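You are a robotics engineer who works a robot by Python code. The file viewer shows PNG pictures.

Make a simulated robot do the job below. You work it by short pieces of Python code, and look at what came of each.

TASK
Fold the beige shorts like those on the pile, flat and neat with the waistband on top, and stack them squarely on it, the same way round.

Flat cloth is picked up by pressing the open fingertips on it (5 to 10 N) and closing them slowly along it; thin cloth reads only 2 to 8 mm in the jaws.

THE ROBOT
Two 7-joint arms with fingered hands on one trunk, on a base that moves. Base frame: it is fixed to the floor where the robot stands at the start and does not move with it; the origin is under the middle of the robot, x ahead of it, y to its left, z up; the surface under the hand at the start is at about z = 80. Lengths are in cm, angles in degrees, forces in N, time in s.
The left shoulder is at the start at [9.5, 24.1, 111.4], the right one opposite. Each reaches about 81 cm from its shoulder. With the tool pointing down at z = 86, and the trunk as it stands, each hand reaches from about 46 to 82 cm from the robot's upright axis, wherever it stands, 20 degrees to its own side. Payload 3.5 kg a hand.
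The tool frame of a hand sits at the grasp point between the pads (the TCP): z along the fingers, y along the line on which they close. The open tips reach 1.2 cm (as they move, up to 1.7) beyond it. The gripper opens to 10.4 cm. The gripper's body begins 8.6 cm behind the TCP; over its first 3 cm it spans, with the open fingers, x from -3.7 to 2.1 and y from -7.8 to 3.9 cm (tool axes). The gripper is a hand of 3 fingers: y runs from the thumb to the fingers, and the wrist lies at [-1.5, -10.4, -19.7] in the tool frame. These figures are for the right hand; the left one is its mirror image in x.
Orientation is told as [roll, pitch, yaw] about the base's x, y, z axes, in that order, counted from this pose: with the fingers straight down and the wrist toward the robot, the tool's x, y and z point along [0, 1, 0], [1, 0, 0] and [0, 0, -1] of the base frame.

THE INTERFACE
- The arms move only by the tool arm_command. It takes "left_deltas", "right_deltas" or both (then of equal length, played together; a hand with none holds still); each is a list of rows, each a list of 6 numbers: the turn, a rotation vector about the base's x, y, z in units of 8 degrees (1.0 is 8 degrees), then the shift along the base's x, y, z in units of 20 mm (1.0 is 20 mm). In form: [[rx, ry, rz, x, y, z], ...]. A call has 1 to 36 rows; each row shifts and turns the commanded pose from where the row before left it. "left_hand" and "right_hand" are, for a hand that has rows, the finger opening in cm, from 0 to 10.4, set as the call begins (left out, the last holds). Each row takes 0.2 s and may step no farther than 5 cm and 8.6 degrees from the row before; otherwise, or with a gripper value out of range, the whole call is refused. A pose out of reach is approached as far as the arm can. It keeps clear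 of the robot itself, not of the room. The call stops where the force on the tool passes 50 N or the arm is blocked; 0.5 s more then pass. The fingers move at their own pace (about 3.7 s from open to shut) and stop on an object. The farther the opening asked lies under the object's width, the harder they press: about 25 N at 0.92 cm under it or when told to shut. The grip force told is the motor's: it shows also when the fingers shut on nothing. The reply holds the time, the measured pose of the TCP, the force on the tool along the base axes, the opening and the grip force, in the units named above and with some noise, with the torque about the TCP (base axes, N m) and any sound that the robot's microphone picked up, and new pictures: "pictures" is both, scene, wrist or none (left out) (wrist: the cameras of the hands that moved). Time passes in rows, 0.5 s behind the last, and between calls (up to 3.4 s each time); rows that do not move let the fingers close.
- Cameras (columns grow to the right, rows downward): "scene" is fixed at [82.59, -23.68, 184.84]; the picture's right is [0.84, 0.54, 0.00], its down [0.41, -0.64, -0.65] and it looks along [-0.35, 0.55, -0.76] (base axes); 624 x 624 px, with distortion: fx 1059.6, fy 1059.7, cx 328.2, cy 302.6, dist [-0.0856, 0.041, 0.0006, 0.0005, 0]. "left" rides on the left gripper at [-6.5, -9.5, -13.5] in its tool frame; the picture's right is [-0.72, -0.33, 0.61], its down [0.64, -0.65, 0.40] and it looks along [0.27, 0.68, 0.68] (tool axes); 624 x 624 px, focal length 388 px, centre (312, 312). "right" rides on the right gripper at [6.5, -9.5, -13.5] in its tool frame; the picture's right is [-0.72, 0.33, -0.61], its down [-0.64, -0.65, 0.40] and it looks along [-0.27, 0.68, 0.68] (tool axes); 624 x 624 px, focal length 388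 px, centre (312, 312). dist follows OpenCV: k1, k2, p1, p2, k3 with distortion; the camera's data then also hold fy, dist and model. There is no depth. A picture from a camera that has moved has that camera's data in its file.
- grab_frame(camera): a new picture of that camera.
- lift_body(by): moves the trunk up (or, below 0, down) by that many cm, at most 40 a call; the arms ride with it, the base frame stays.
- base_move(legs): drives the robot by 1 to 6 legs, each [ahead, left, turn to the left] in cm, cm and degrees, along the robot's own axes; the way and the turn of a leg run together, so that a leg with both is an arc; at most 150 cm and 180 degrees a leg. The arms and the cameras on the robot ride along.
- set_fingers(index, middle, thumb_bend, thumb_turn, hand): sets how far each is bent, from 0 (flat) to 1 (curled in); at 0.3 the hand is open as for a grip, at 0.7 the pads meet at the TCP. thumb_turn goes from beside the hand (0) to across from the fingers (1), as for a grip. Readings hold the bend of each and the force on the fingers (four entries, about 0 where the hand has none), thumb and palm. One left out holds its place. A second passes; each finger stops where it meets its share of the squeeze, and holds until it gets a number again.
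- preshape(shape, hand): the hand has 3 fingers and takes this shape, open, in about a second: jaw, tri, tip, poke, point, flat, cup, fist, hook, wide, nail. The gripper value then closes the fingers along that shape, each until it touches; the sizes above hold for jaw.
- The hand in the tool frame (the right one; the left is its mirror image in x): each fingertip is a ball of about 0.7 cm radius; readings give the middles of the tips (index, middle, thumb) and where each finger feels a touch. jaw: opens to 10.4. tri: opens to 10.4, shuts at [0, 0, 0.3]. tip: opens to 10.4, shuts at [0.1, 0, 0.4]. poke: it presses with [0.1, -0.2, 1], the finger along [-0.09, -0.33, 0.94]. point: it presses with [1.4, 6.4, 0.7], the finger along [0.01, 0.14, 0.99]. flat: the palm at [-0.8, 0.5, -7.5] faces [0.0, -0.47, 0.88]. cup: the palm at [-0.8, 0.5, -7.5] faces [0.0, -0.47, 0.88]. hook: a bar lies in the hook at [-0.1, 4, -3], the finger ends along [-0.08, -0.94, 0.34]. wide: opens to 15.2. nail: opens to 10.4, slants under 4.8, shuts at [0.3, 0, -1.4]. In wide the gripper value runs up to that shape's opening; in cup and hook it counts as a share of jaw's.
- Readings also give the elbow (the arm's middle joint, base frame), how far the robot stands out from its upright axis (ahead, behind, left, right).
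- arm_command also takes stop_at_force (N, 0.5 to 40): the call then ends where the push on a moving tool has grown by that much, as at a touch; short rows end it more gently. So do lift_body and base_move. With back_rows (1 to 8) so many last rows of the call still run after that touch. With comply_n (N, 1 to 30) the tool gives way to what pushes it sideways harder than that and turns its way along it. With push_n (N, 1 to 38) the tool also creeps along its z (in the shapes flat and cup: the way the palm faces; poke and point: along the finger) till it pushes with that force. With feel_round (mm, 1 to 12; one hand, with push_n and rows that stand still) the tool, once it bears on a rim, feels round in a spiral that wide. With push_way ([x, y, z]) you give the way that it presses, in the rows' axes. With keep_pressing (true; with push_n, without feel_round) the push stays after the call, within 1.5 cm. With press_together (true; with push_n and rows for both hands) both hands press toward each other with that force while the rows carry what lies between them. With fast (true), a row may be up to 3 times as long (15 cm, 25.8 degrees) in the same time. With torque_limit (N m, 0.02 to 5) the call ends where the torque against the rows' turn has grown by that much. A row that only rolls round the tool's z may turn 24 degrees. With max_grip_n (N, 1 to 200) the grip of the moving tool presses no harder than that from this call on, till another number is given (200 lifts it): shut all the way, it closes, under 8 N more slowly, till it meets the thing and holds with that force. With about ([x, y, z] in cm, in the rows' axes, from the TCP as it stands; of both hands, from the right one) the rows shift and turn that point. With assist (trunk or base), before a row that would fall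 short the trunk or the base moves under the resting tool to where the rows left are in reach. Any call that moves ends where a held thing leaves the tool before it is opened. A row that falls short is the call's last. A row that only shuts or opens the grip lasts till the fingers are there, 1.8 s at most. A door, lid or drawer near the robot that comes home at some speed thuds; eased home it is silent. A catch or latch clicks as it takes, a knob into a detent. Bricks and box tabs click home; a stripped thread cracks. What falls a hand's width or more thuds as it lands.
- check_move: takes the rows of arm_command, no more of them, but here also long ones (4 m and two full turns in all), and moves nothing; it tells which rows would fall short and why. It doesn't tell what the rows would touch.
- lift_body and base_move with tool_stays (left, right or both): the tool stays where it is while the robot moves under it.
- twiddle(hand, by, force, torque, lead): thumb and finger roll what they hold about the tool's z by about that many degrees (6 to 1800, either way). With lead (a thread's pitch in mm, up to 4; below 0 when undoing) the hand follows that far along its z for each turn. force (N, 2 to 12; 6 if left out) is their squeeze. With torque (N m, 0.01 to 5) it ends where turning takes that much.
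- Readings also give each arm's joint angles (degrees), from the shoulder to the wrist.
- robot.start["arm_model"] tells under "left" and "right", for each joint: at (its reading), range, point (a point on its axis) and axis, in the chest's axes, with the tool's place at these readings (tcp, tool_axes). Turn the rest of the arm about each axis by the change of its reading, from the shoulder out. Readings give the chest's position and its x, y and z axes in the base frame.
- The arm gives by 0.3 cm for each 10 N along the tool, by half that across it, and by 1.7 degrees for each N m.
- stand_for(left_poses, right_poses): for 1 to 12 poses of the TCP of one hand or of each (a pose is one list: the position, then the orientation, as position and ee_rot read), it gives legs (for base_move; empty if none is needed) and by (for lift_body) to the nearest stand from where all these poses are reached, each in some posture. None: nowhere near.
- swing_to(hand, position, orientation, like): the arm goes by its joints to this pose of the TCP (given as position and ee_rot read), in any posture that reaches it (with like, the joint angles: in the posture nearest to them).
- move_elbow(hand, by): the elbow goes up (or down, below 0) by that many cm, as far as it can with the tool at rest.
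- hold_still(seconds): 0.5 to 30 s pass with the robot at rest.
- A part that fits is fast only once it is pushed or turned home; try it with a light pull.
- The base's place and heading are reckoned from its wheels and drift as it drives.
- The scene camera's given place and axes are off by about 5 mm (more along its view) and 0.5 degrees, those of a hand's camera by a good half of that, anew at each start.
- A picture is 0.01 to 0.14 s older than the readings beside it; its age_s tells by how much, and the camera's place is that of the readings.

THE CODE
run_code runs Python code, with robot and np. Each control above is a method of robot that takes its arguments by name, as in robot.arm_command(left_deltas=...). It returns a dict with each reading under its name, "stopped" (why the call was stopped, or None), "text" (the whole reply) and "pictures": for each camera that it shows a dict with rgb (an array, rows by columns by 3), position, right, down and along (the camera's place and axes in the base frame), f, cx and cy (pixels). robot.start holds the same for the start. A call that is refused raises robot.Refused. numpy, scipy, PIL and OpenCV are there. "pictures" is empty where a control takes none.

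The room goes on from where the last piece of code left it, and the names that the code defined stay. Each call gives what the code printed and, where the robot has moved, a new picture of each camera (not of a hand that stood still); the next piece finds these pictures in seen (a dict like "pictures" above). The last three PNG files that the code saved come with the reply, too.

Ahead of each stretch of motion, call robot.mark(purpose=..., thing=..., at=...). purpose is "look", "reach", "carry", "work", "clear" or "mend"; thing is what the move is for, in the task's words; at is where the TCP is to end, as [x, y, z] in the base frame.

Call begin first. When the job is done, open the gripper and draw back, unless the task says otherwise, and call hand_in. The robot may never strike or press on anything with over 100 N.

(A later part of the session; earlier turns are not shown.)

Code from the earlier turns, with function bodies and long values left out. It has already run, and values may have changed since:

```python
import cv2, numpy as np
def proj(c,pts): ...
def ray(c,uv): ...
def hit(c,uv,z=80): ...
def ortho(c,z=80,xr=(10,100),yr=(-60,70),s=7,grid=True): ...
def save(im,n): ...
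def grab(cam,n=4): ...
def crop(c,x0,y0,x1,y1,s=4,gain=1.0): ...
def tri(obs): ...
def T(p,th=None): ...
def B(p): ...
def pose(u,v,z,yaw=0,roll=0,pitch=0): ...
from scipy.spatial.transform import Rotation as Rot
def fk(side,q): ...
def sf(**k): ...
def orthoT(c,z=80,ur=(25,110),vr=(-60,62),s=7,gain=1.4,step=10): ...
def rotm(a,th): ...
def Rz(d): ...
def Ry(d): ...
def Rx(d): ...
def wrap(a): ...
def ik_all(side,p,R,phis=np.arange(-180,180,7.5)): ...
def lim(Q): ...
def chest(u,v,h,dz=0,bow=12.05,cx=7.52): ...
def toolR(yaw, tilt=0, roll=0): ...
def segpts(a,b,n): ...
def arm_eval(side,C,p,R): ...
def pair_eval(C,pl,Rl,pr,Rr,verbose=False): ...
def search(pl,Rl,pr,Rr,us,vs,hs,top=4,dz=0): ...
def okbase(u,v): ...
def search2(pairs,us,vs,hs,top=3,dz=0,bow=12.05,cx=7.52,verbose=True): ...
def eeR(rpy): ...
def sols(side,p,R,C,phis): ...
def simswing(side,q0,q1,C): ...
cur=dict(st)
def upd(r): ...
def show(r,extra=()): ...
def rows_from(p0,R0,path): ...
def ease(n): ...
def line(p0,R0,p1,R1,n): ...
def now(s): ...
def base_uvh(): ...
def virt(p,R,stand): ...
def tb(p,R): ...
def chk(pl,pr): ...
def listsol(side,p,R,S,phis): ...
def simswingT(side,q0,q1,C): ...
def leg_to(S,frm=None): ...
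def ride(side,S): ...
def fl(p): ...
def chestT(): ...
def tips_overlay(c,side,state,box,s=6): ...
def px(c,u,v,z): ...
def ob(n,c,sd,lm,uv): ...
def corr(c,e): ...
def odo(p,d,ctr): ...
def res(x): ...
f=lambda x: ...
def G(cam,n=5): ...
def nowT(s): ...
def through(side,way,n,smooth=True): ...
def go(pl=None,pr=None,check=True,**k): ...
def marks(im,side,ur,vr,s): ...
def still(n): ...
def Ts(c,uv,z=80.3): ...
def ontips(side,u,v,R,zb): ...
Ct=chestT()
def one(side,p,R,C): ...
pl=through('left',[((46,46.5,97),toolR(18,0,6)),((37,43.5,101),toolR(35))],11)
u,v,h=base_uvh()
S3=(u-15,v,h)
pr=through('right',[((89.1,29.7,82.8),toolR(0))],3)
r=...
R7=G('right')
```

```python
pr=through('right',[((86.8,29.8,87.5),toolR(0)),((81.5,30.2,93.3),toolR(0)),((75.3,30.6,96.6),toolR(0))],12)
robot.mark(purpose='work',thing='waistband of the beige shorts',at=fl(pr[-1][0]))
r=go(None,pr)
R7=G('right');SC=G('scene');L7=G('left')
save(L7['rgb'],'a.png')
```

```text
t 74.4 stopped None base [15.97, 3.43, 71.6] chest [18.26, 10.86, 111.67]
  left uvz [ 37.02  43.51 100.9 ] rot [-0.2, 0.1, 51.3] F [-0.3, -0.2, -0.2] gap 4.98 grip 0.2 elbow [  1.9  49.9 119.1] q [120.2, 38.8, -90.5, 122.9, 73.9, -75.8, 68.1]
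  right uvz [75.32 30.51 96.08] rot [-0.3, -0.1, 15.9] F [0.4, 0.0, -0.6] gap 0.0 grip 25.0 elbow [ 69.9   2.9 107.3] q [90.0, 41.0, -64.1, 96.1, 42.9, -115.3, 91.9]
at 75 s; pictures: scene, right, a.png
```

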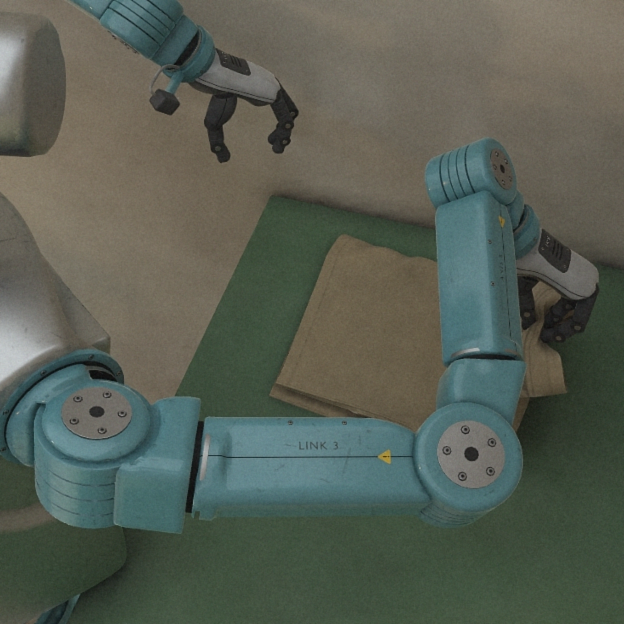

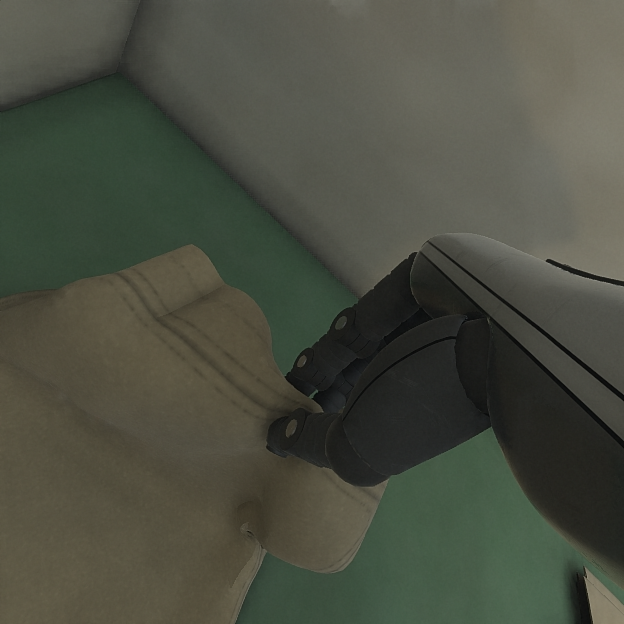

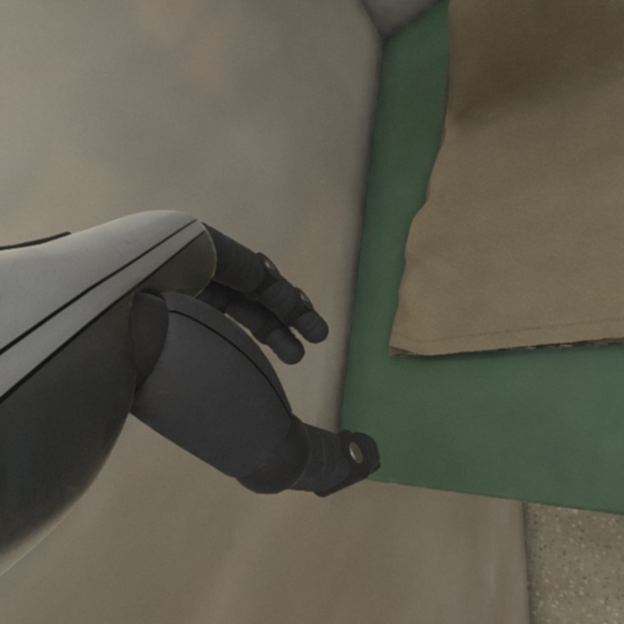

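```python
u,v,h=base_uvh()
for back in (15,22,28):
    C=chest(u-back,v-2,h);print('back',back)
    for p,tl in [((60,29.7,95),20),((55,29.7,91),40),((50,29.7,86),40),((50,29.7,86),55),((42,29.7,86),45),((66,34,82),0)]:
        print(tl,end=' ');one('right',p,toolR(0,tl),C)
```

```text
back 15
20 (60, 29.7, 95) score 8.9 [ 125.   32. -123.  102.   57.  -97.  124.] phi 120.0 range 7.5 142.5 d 40.9 body 12.2 elbow [ 52.   4. 120.]
40 (55, 29.7, 91) score 3.2 [ 123.   10. -141.  105.   58. -106.  151.] phi 142.5 range 7.5 142.5 d 39.9 body 8.4 elbow [ 46.  13. 120.]
40 (50, 29.7, 86) score 2.5 [ 115.    2. -140.  102.   61. -110.  159.] phi 142.5 range 7.5 142.5 d 41.0 body 7.2 elbow [ 43.  16. 116.]
55 (50, 29.7, 86) score 1.6 [ 24.  -7. -32.  95. -91. -88.  72.] phi 7.5 range 7.5 37.5 d 43.6 body 1.6 elbow [27.  1. 83.]
45 (42, 29.7, 86) score 1.4 [  27.   -8.  -46.   99.  -82. -106.   66.] phi 15.0 range 7.5 22.5 d 42.1 body 1.4 elbow [27.  3. 83.]
0 (66, 34, 82) score 12.9 [ 91.  32. -90.  67.  47. -83.  96.] phi 90.0 range 7.5 135.0 d 51.6 body 12.9 elbow [ 53.   5. 106.]
back 22
20 (60, 29.7, 95) score 11.7 [ 120.   38. -119.   93.   49.  -92.  112.] phi 112.5 range 7.5 135.0 d 44.3 body 13.3 elbow [ 47.   2. 118.]
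40 (55, 29.7, 91) score 4.2 [ 115.   25. -132.  100.   39. -107.  136.] phi 127.5 range 7.5 135.0 d 41.8 body 11.5 elbow [ 44.   8. 116.]
40 (50, 29.7, 86) score 4.6 [ 33.   1. -26.  99. -65. -91.  62.] phi 15.0 range 7.5 142.5 d 42.1 body 4.6 elbow [26.  2. 84.]
55 (50, 29.7, 86) score 5.3 [ 32.   5. -34.  92. -76. -90.  74.] phi 22.5 range 7.5 52.5 d 44.3 body 5.3 elbow [28.  1. 84.]
45 (42, 29.7, 86) score 4.1 [  32.    1.  -42.  100.  -72. -104.   67.] phi 22.5 range 7.5 30.0 d 41.7 body 4.1 elbow [25.  2. 84.]
0 (66, 34, 82) score 12.2 [ 92.  28. -90.  45.  50. -72.  82.] phi 90.0 range 7.5 135.0 d 55.8 body 12.2 elbow [ 45.   7. 107.]
back 28
20 (60, 29.7, 95) score 13.9 [ 113.   41. -111.   81.   44.  -86.  101.] phi 105.0 range 7.5 127.5 d 47.8 body 13.9 elbow [ 42.   1. 115.]
40 (55, 29.7, 91) score 7.3 [ 111.   32. -127.   93.   30. -100.  126.] phi 120.0 range 7.5 135.0 d 44.3 body 12.8 elbow [ 40.   5. 114.]
40 (50, 29.7, 86) score 6.9 [ 38.   9. -25.  94. -55. -89.  65.] phi 22.5 range 7.5 135.0 d 43.8 body 6.9 elbow [25.  2. 86.]
55 (50, 29.7, 86) score 7.4 [ 37.  12. -34.  88. -68. -88.  78.] phi 30.0 range 7.5 135.0 d 45.8 body 7.4 elbow [26.  0. 85.]
45 (42, 29.7, 86) score 6.4 [  37.    9.  -40.   98.  -62. -102.   70.] phi 30.0 range 7.5 142.5 d 42.3 body 6.4 elbow [24.  1. 85.]
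0 (66, 34, 82) none
at 75 s; pictures: none, as the robot has not moved
```

```python
u,v,h=base_uvh();S3=(u-16,v-2,h);leg=leg_to(S3)
chk(None,[virt((56,29.3,91.5),toolR(0,10),S3),virt((50,29.7,85.5),toolR(0,15),S3),virt((50,29.7,82.5),toolR(0),S3),virt((39,29.7,82.5),toolR(0),S3)])
robot.mark(purpose='work',thing='waistband of the beige shorts',at=fl(B(ride('right',S3))))
r=upd(robot.base_move(legs=[leg]));show(r);print(base_uvh(),r['stands out'])
R7=G('right');SC=G('scene');L7=G('left')
print('table corner left cam?')
save(orthoT(SC,81,(30,90),(10,60),16,step=5,gain=1.9),'a.png')
```

```text
every row is in reach
t 76.8 stopped None base [0.73, -2.84, 71.6] chest [3.44, 4.5, 111.68]
  left uvz [ 21.    41.56 100.94] rot [-0.2, 0.0, 51.3] F [0.3, -0.3, 0.2] gap 4.98 grip 0.1 elbow [-14.1  47.9 119.1] q [120.2, 38.8, -90.5, 122.9, 73.9, -75.8, 68.1]
  right uvz [59.33 28.59 96.13] rot [-0.3, -0.1, 16.0] F [0.3, -0.2, -0.1] gap 0.0 grip 25.3 elbow [ 53.9   1.  107.3] q [89.9, 41.0, -64.0, 96.0, 42.9, -115.2, 91.8]
(np.float64(-0.09132035060724264), np.float64(-2.930897574731156), 55.39999999999999) [64.0, 24.0, 47.0, 49.0]
table corner left cam?
at 78 s; pictures: scene, right, left, a.png
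```

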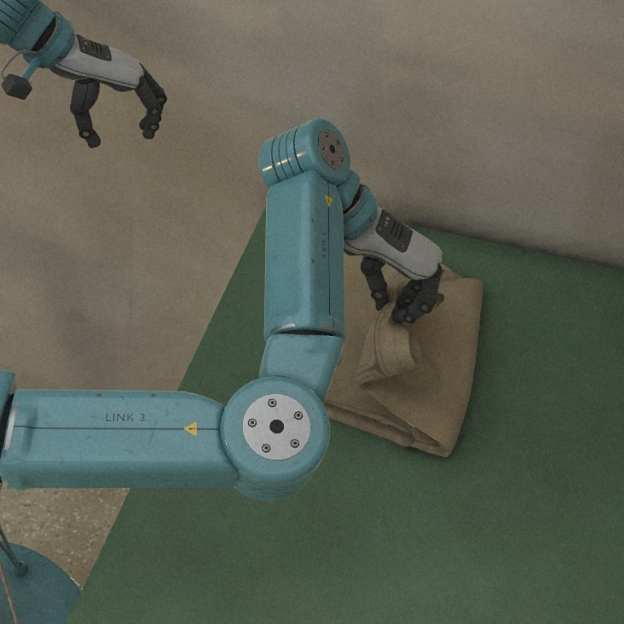

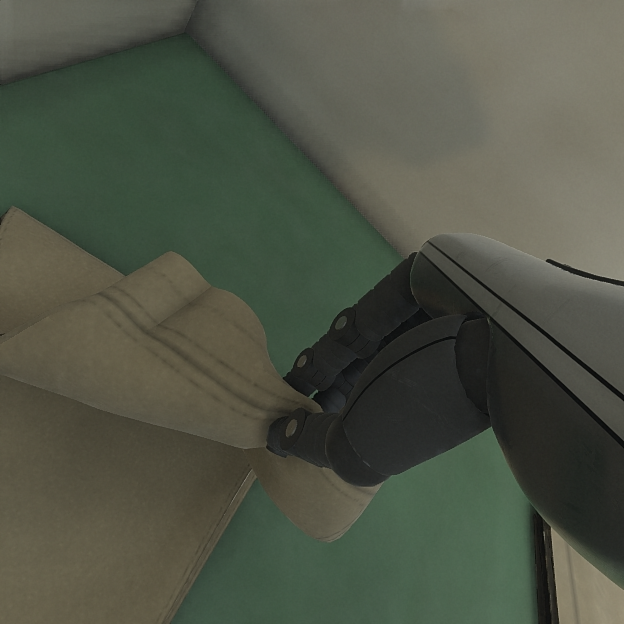

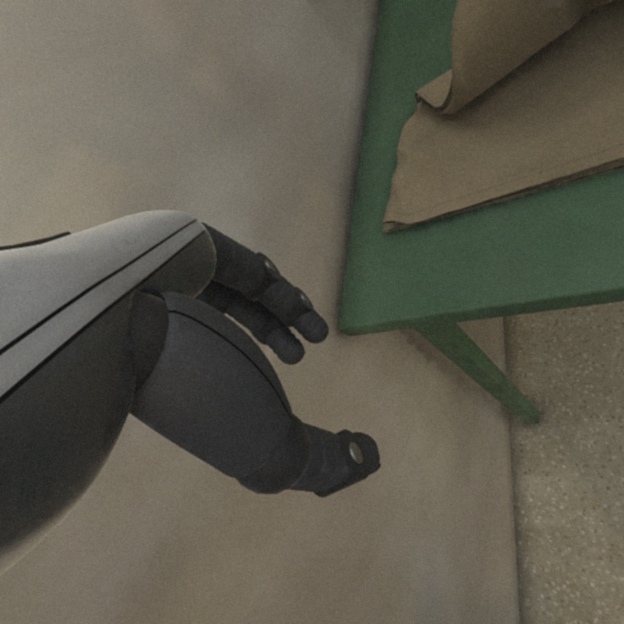

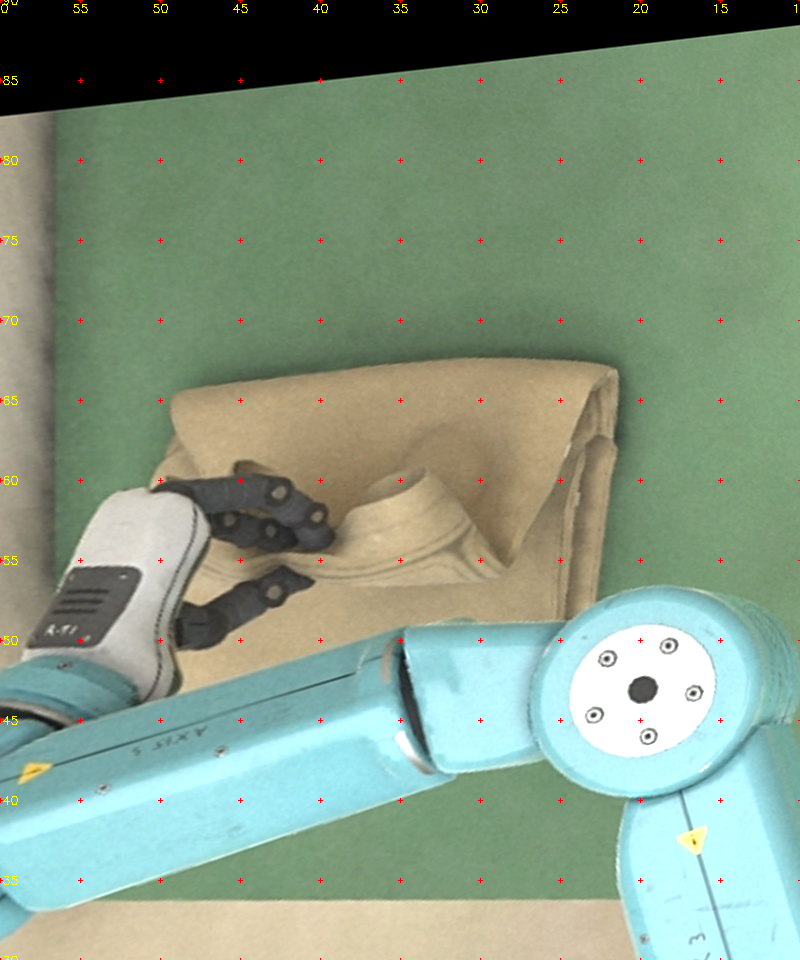

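```python
for tl in (45,38,30,22):
    pr=through('right',[((55,29.3,91.5),toolR(0,tl*0.6)),((50.5,29.7,86.5),toolR(0,tl))],13)
    t=robot.check_move(right_deltas=rows_from(*now('right'),pr))['text'];print(tl,t.split('\n')[0])
```

```text
45 every row is in reach
38 every row is in reach
30 every row is in reach
22 every row is in reach
at 78 s; pictures: scene
```

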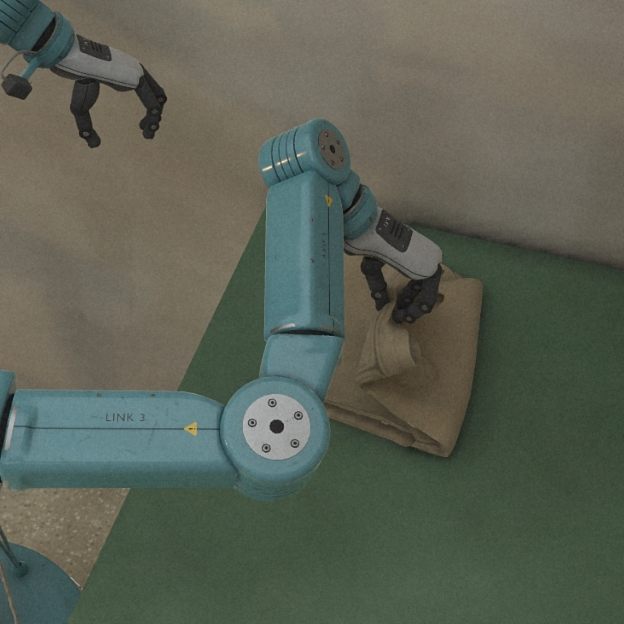

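```python
robot.mark(purpose='work',thing='waistband of the beige shorts',at=fl(cur['right_position']))
r=upd(robot.move_elbow(hand='right',by=13));show(r)
for tl in (60,52,45,38):
    pr=through('right',[((55,29.3,91.8),toolR(0,tl*0.7)),((50.5,29.7,87),toolR(0,tl))],13)
    t=robot.check_move(right_deltas=rows_from(*now('right'),pr))['text'];print(tl,t.split('\n')[0])
```

```text
t 79.6 stopped None base [0.69, -2.86, 71.6] chest [3.45, 4.58, 111.5]
  left uvz [ 21.    41.56 100.91] rot [-0.2, 0.0, 51.3] F [-0.3, -0.3, -0.3] gap 4.98 grip 0.0 elbow [-14.1  47.9 118.9] q [120.3, 38.8, -90.1, 122.9, 74.1, -76.1, 68.0]
  right uvz [59.3  28.62 96.07] rot [-0.3, 0.0, 16.0] F [0.6, 0.4, -1.1] gap 0.0 grip 26.0 elbow [ 5.300e+01 -1.000e-01  1.204e+02] q [127.7, 40.7, -117.3, 96.1, 72.6, -89.6, 108.2]
60 right hand would fall short: row 10, 11, 12, 13 (row 10: joint 3, 6 at its end (1 is at the shoulder); short by 0.4 cm and 1.0 degrees; another posture of the arm reaches the last pose; with assist the robot looks for a place from which the rows are in reach)
52 every row is in reach
45 every row is in reach
38 every row is in reach
at 81 s; pictures: scene
```

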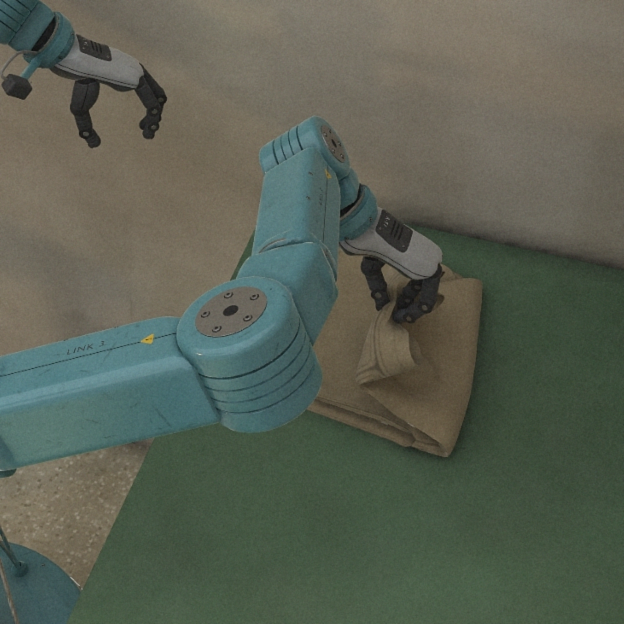

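```python
pr=through('right',[((55,29.3,92.3),toolR(0,35)),((50,29.7,87.3),toolR(0,50))],14)
robot.mark(purpose='work',thing='waistband of the beige shorts',at=fl(pr[-1][0]))
r=go(None,pr)
R7=G('right');SC=G('scene');L7=G('left')
save(orthoT(SC,81.3,(30,90),(10,60),16,step=5,gain=1.9),'a.png');save(crop(L7,300,0,624,330,3,1.8),'b.png')
```

```text
t 83.7 stopped None base [0.69, -2.86, 71.6] chest [3.42, 4.52, 111.66]
  left uvz [ 20.98  41.57 100.9 ] rot [-0.2, 0.1, 51.3] F [-0.3, -0.3, -0.1] gap 4.98 grip 0.1 elbow [-14.1  47.9 119. ] q [120.1, 38.8, -90.3, 122.9, 73.8, -75.9, 68.1]
  right uvz [50.03 29.67 87.33] rot [-0.1, -50.0, 16.4] F [-1.8, -0.5, -0.7] gap 0.0 grip 25.0 elbow [ 40.   17.5 115.1] q [114.1, -2.6, -145.6, 100.3, 60.9, -115.0, 161.5]
at 85 s; pictures: scene, right, a.png, b.png
```

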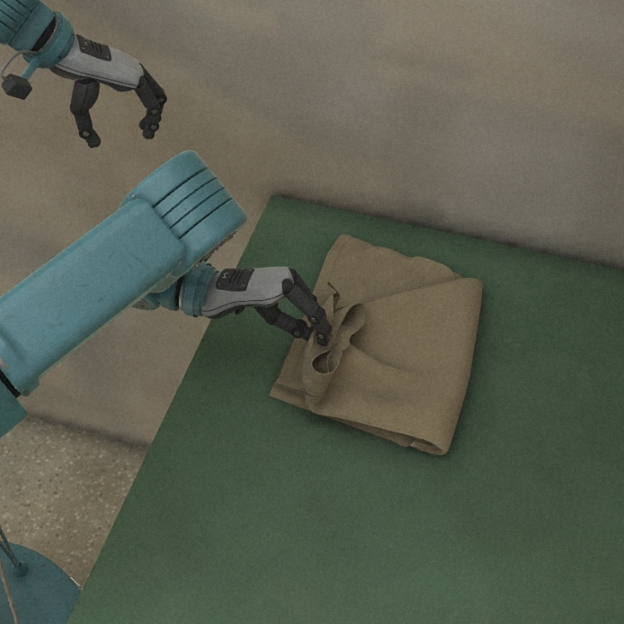

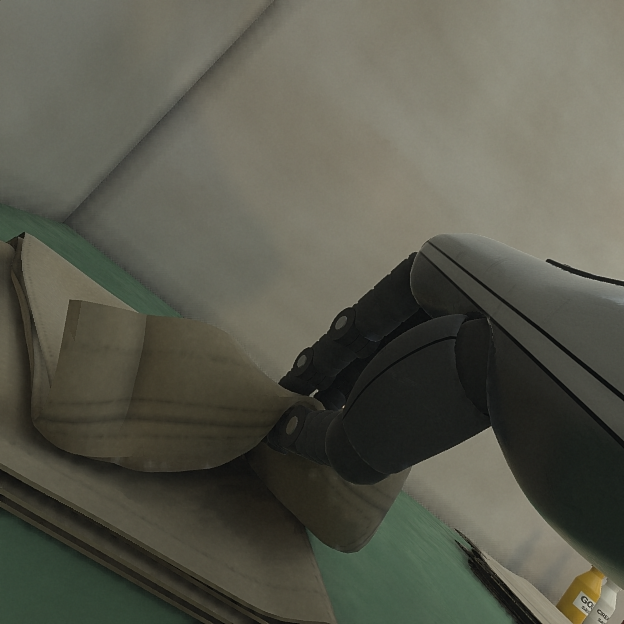

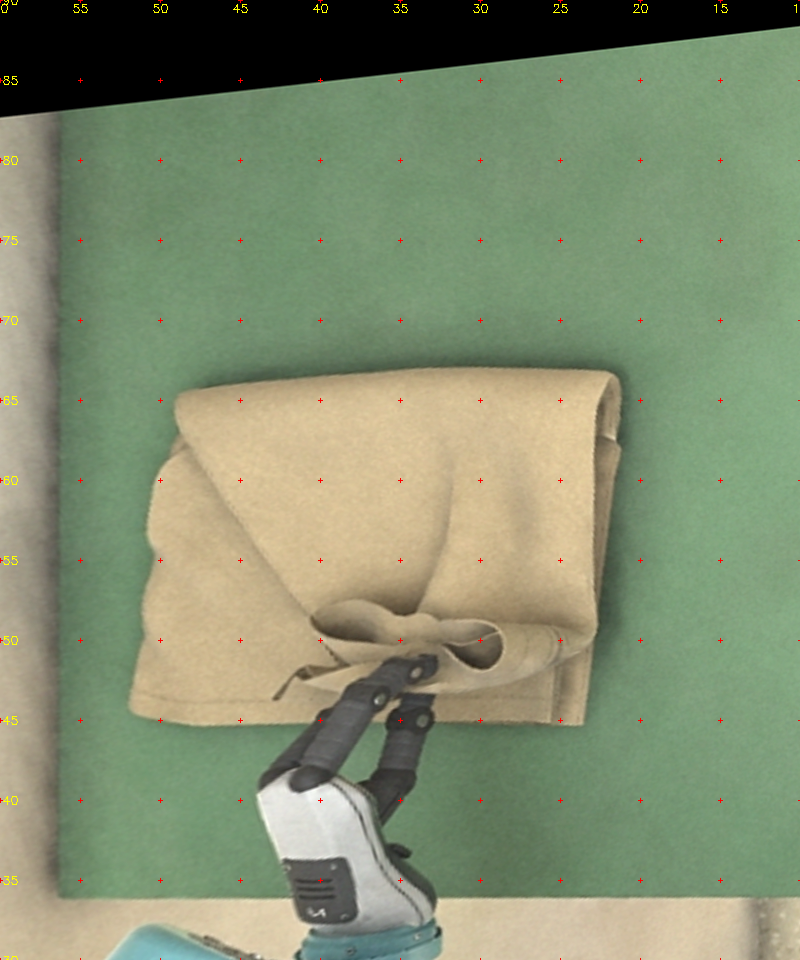

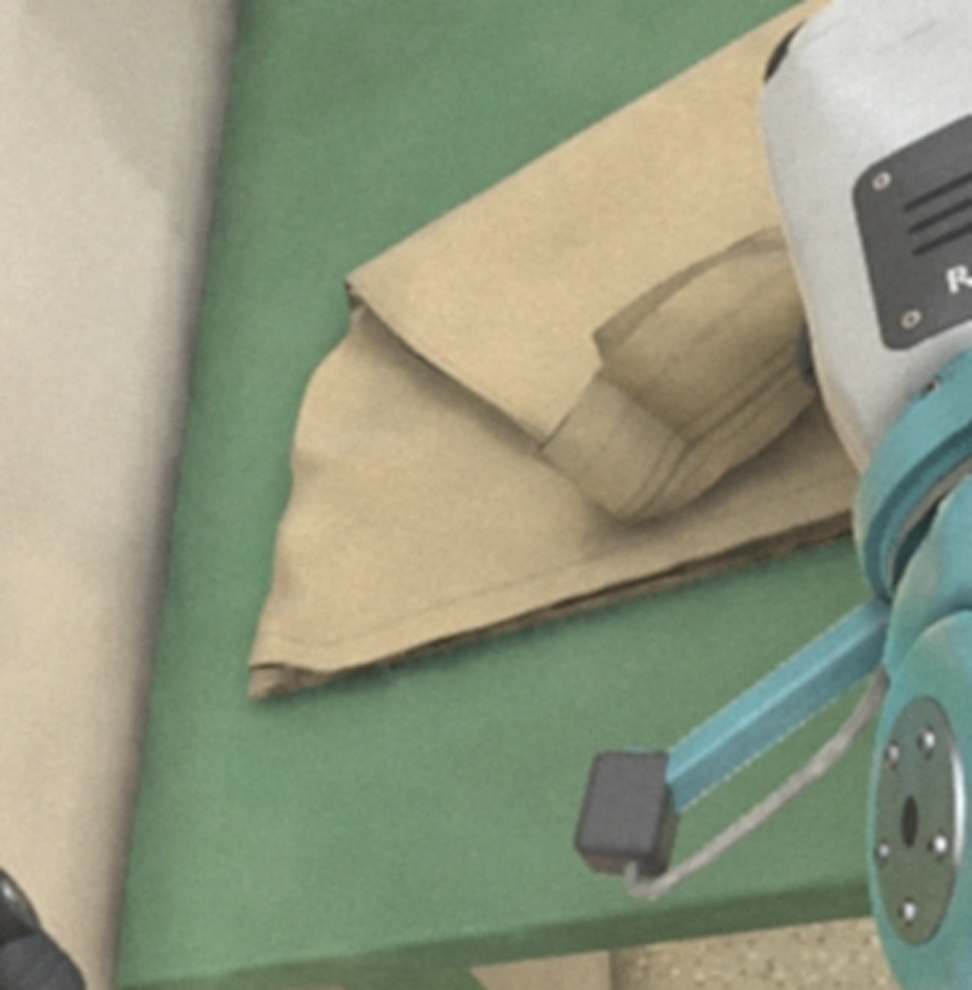

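```python
u,v,h=base_uvh();S4=(u-3.8,v-0.3,h);leg=leg_to(S4)
robot.mark(purpose='work',thing='waistband of the beige shorts',at=fl(B(ride('right',S4))))
r=upd(robot.base_move(legs=[leg]));show(r);print(base_uvh())
R7=G('right');SC=G('scene');L7=G('left')
save(orthoT(SC,81.3,(30,75),(12,58),20,step=5,gain=1.9),'a.png');save(crop(L7,300,0,624,330,3,1.8),'b.png')
```

```text
t 86.0 stopped None base [-2.3, -4.31, 71.7] chest [-0.16, 3.16, 111.67]
  left uvz [ 17.18  41.26 100.97] rot [-0.2, 0.0, 51.3] F [0.0, -0.2, -0.2] gap 4.98 grip 0.1 elbow [-17.8  47.7 119. ] q [120.1, 38.8, -90.3, 122.9, 73.9, -75.9, 68.1]
  right uvz [46.24 29.38 87.43] rot [0.1, -50.3, 16.2] F [-2.7, -0.1, -1.2] gap 0.0 grip 24.7 elbow [ 36.2  17.3 115.1] q [114.0, -2.7, -145.6, 100.2, 60.9, -115.2, 161.6]
(np.float64(-3.411127144086047), np.float64(-3.497186241377397), 55.5)
at 87 s; pictures: scene, right, left, a.png, b.png
```

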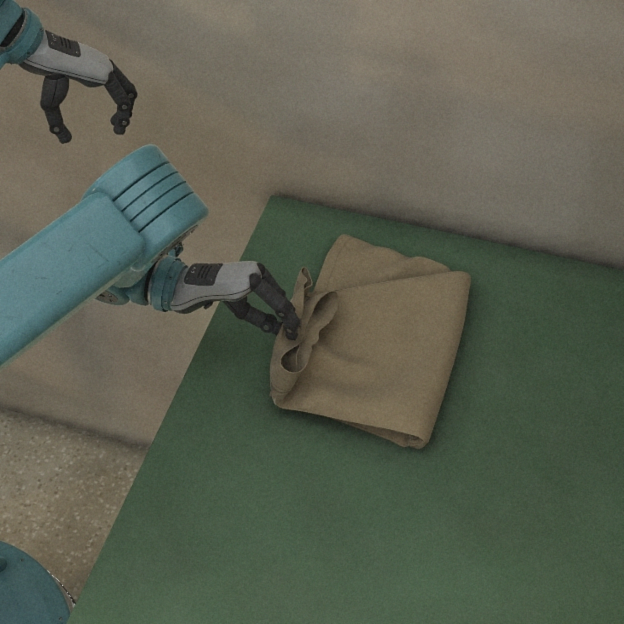

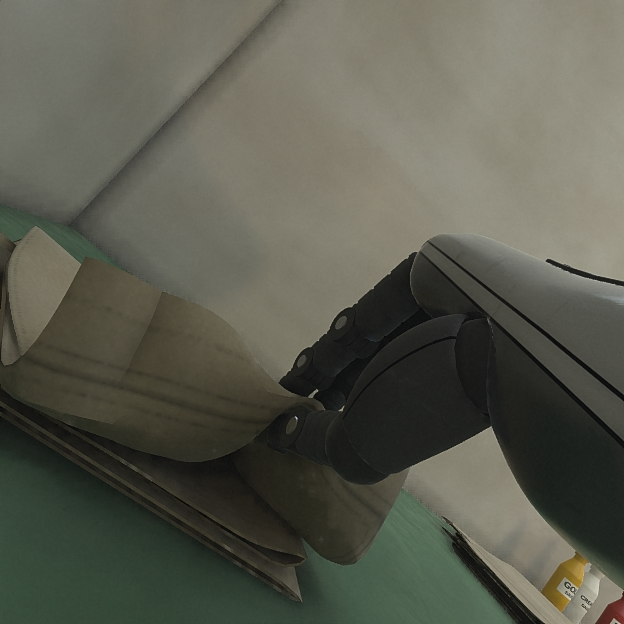

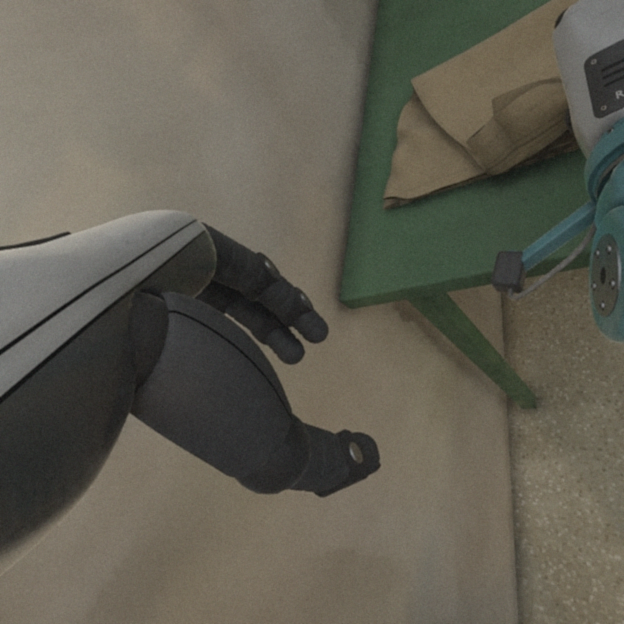

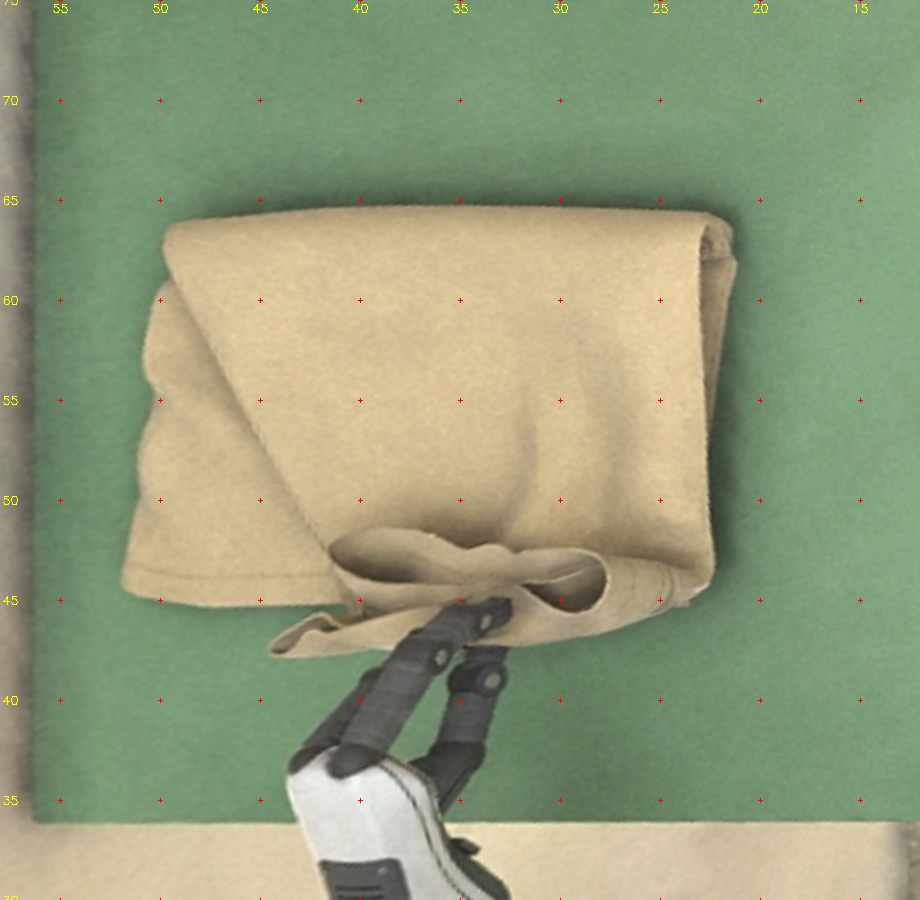

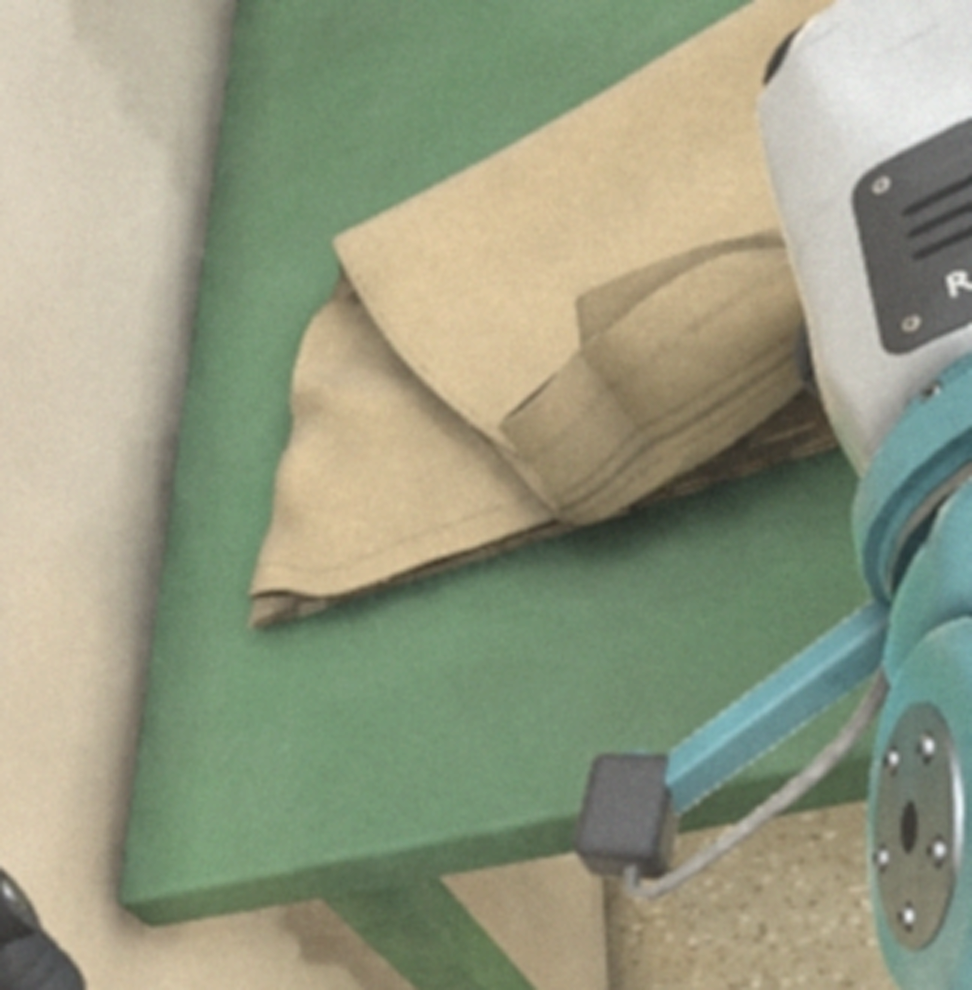

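```python
pr=through('right',[((45.8,29.4,85.6),toolR(0,48))],4)
robot.mark(purpose='work',thing='waistband of the beige shorts',at=fl(pr[-1][0]))
r=go(None,pr)
robot.mark(purpose='clear',thing='waistband of the beige shorts',at=fl(pr[-1][0]))
r=upd(robot.arm_command(right_deltas=still(6),right_hand=4.0));show(r)
R7=G('right');SC=G('scene');L7=G('left')
save(orthoT(SC,81.3,(30,75),(12,58),20,step=5,gain=1.9),'a.png');save(crop(L7,300,0,624,330,3,1.8),'b.png')
```

```text
t 87.8 stopped None base [-2.32, -4.31, 71.7] chest [-0.11, 3.22, 111.61]
  left uvz [ 17.23  41.28 100.95] rot [-0.2, 0.0, 51.3] F [-0.2, 0.0, 0.2] gap 4.98 grip 0.0 elbow [-17.8  47.7 119. ] q [120.2, 38.8, -90.3, 122.9, 74.0, -76.0, 68.0]
  right uvz [45.79 29.42 85.55] rot [-0.1, -48.0, 16.3] F [-1.2, -0.9, 0.5] gap 0.0 grip 24.8 elbow [ 36.7  17.3 113.6] q [111.2, -1.8, -144.1, 98.9, 59.4, -115.1, 161.2]
t 90.1 stopped None base [-2.31, -4.31, 71.7] chest [-0.11, 3.22, 111.61]
  left uvz [ 17.24  41.29 100.93] rot [-0.2, 0.0, 51.3] F [-0.2, 0.1, 0.0] gap 4.98 grip 0.0 elbow [-17.8  47.7 119. ] q [120.2, 38.8, -90.3, 122.9, 73.9, -76.0, 68.0]
  right uvz [45.82 29.42 85.61] rot [0.0, -48.0, 16.3] F [-1.4, -0.9, -0.2] gap 4.18 grip 0.0 elbow [ 36.7  17.3 113.7] q [111.3, -1.8, -144.1, 99.0, 59.4, -115.1, 161.2]
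at 91 s; pictures: scene, right, a.png, b.png
```

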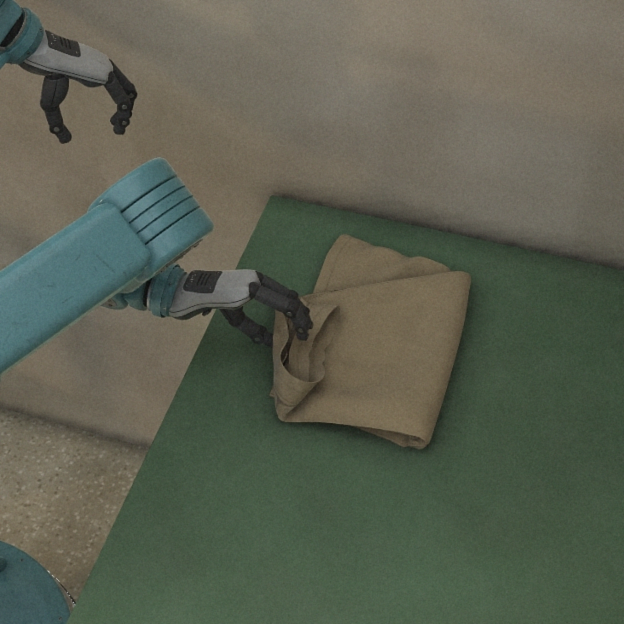

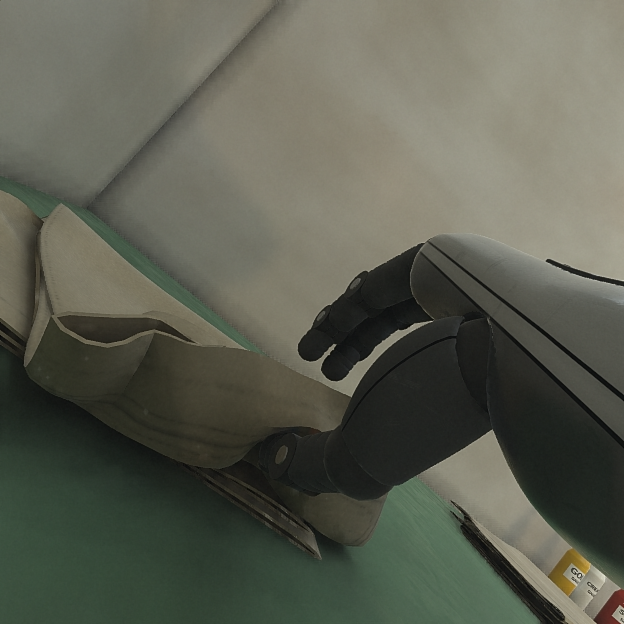

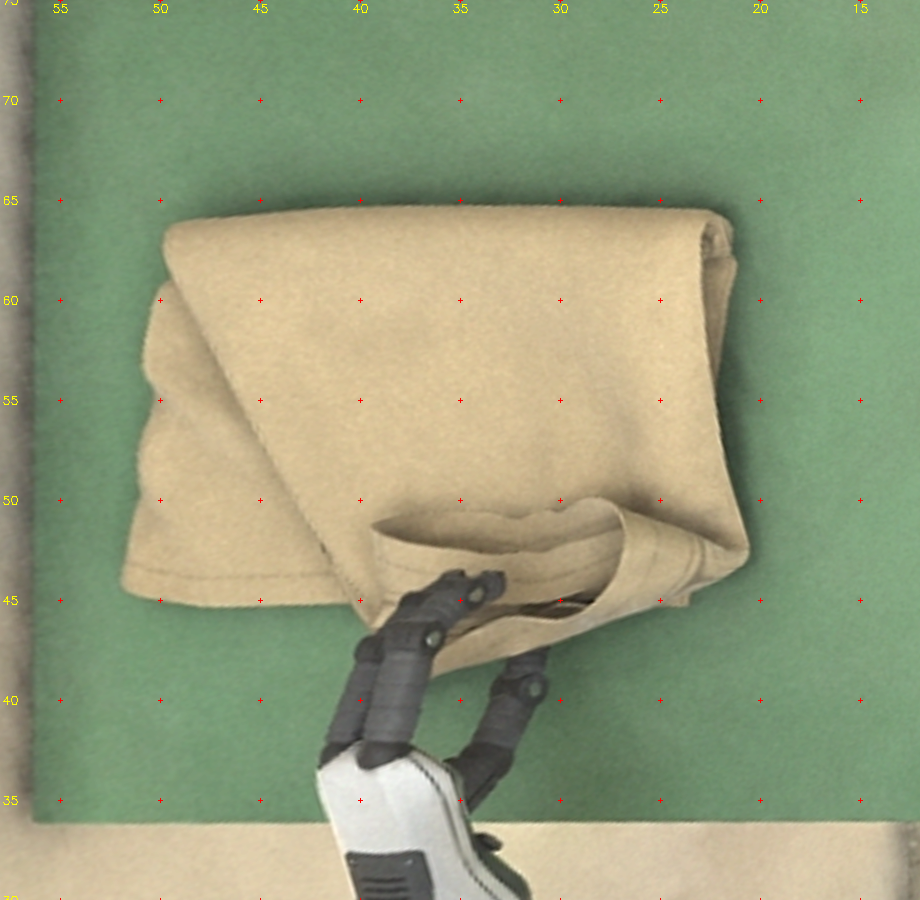

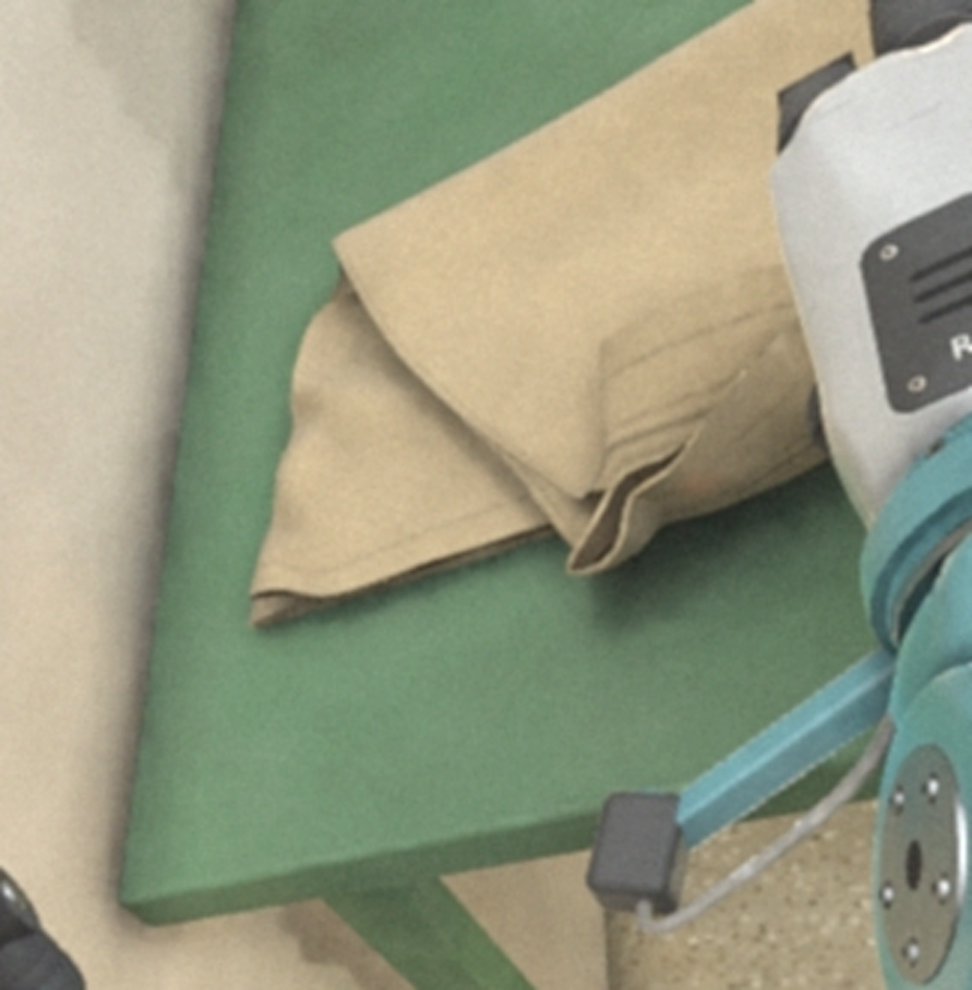

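```python
A_r=ontips('right',55,29.3,toolR(90),82.5)
pr=through('right',[((45,29.5,90.5),toolR(15,30)),((51.5,29.4,91),toolR(62,6)),((54.8,29.3,87),toolR(88)),A_r],20)
sw=[ontips('right',47.5,29.3,toolR(90),82.5),ontips('right',44.5,29.3,toolR(90),82.3),ontips('right',42.5,29.3,toolR(90),81.1)]
chk(None,pr+[tb(*w) for w in sw])
robot.mark(purpose='mend',thing='waistband of the beige shorts',at=fl(pr[-1][0]))
r=go(None,pr,right_hand=10.0)
R7=G('right');SC=G('scene');L7=G('left')
save(orthoT(SC,81.3,(30,75),(12,58),20,step=5,gain=1.9),'a.png');save(crop(L7,300,0,624,330,3,1.8),'b.png')
```

```text
every row is in reach
Traceback (most recent call last):
  File "code55", line 7, in <module>
    r=go(None,pr,right_hand=10.0)
  File "code25", line 20, in go
    r=upd(robot.arm_command(**a,**k));show(r);return r
          ~~~~~~~~~~~~~~~~~^^^^^^^^^
Refused: row 7 steps farther than a row can; nothing moved
at 91 s; pictures: scene
```

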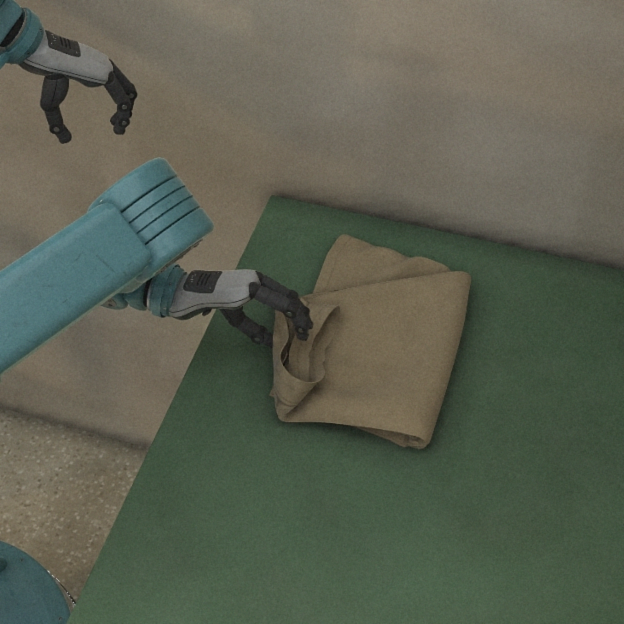

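```python
from scipy.interpolate import PchipInterpolator
from scipy.spatial.transform import Slerp
def through(side,way,n,start=None):
    p0,R0=start or nowT(side);P_=np.array([p0]+[w[0] for w in way],float);Rs=Rot.from_matrix([R0]+[w[1] for w in way])
    ang=np.degrees((Rs[1:]*Rs[:-1].inv()).magnitude())
    seg=np.hypot(np.linalg.norm(np.diff(P_,axis=0),axis=1),ang/3.5)+1e-3;s=np.r_[0,np.cumsum(seg)];s/=s[-1]
    f=PchipInterpolator(s,P_);sl=Slerp(s,Rs)
    return [tb(f(t),sl(t).as_matrix()) for t in np.clip(ease(n),0,1)]
pr=through('right',[((45,29.5,90.5),toolR(15,30)),((51.5,29.4,91),toolR(62,6)),((54.8,29.3,87),toolR(88)),A_r],20)
print(np.abs(np.linalg.norm(np.array(rows_from(*now('right'),pr))[:,:3],axis=1)).max())
robot.mark(purpose='mend',thing='waistband of the beige shorts',at=fl(pr[-1][0]))
r=go(None,pr,right_hand=10.0)
R7=G('right');SC=G('scene');L7=G('left')
save(orthoT(SC,81.3,(30,75),(12,58),20,step=5,gain=1.9),'a.png');save(crop(L7,300,0,624,330,3,1.8),'b.png')
```

```text
0.9342990302603281
t 95.1 stopped None base [-2.32, -4.31, 71.7] chest [-0.12, 3.2, 111.66]
  left uvz [ 17.24  41.29 100.92] rot [-0.2, 0.0, 51.3] F [-0.1, -0.2, 0.1] gap 4.98 grip 0.1 elbow [-17.8  47.7 119. ] q [120.1, 38.8, -90.3, 122.9, 73.8, -75.9, 68.1]
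  right uvz [54.98 29.3  83.52] rot [0.1, 0.1, 106.1] F [0.6, -0.6, 1.4] gap 9.5 grip 0.1 elbow [ 51.9  -6.8 113.2] q [112.5, 55.9, -120.4, 89.3, 101.0, -31.6, -6.9]
at 95 s; pictures: scene, right, a.png, b.png
```

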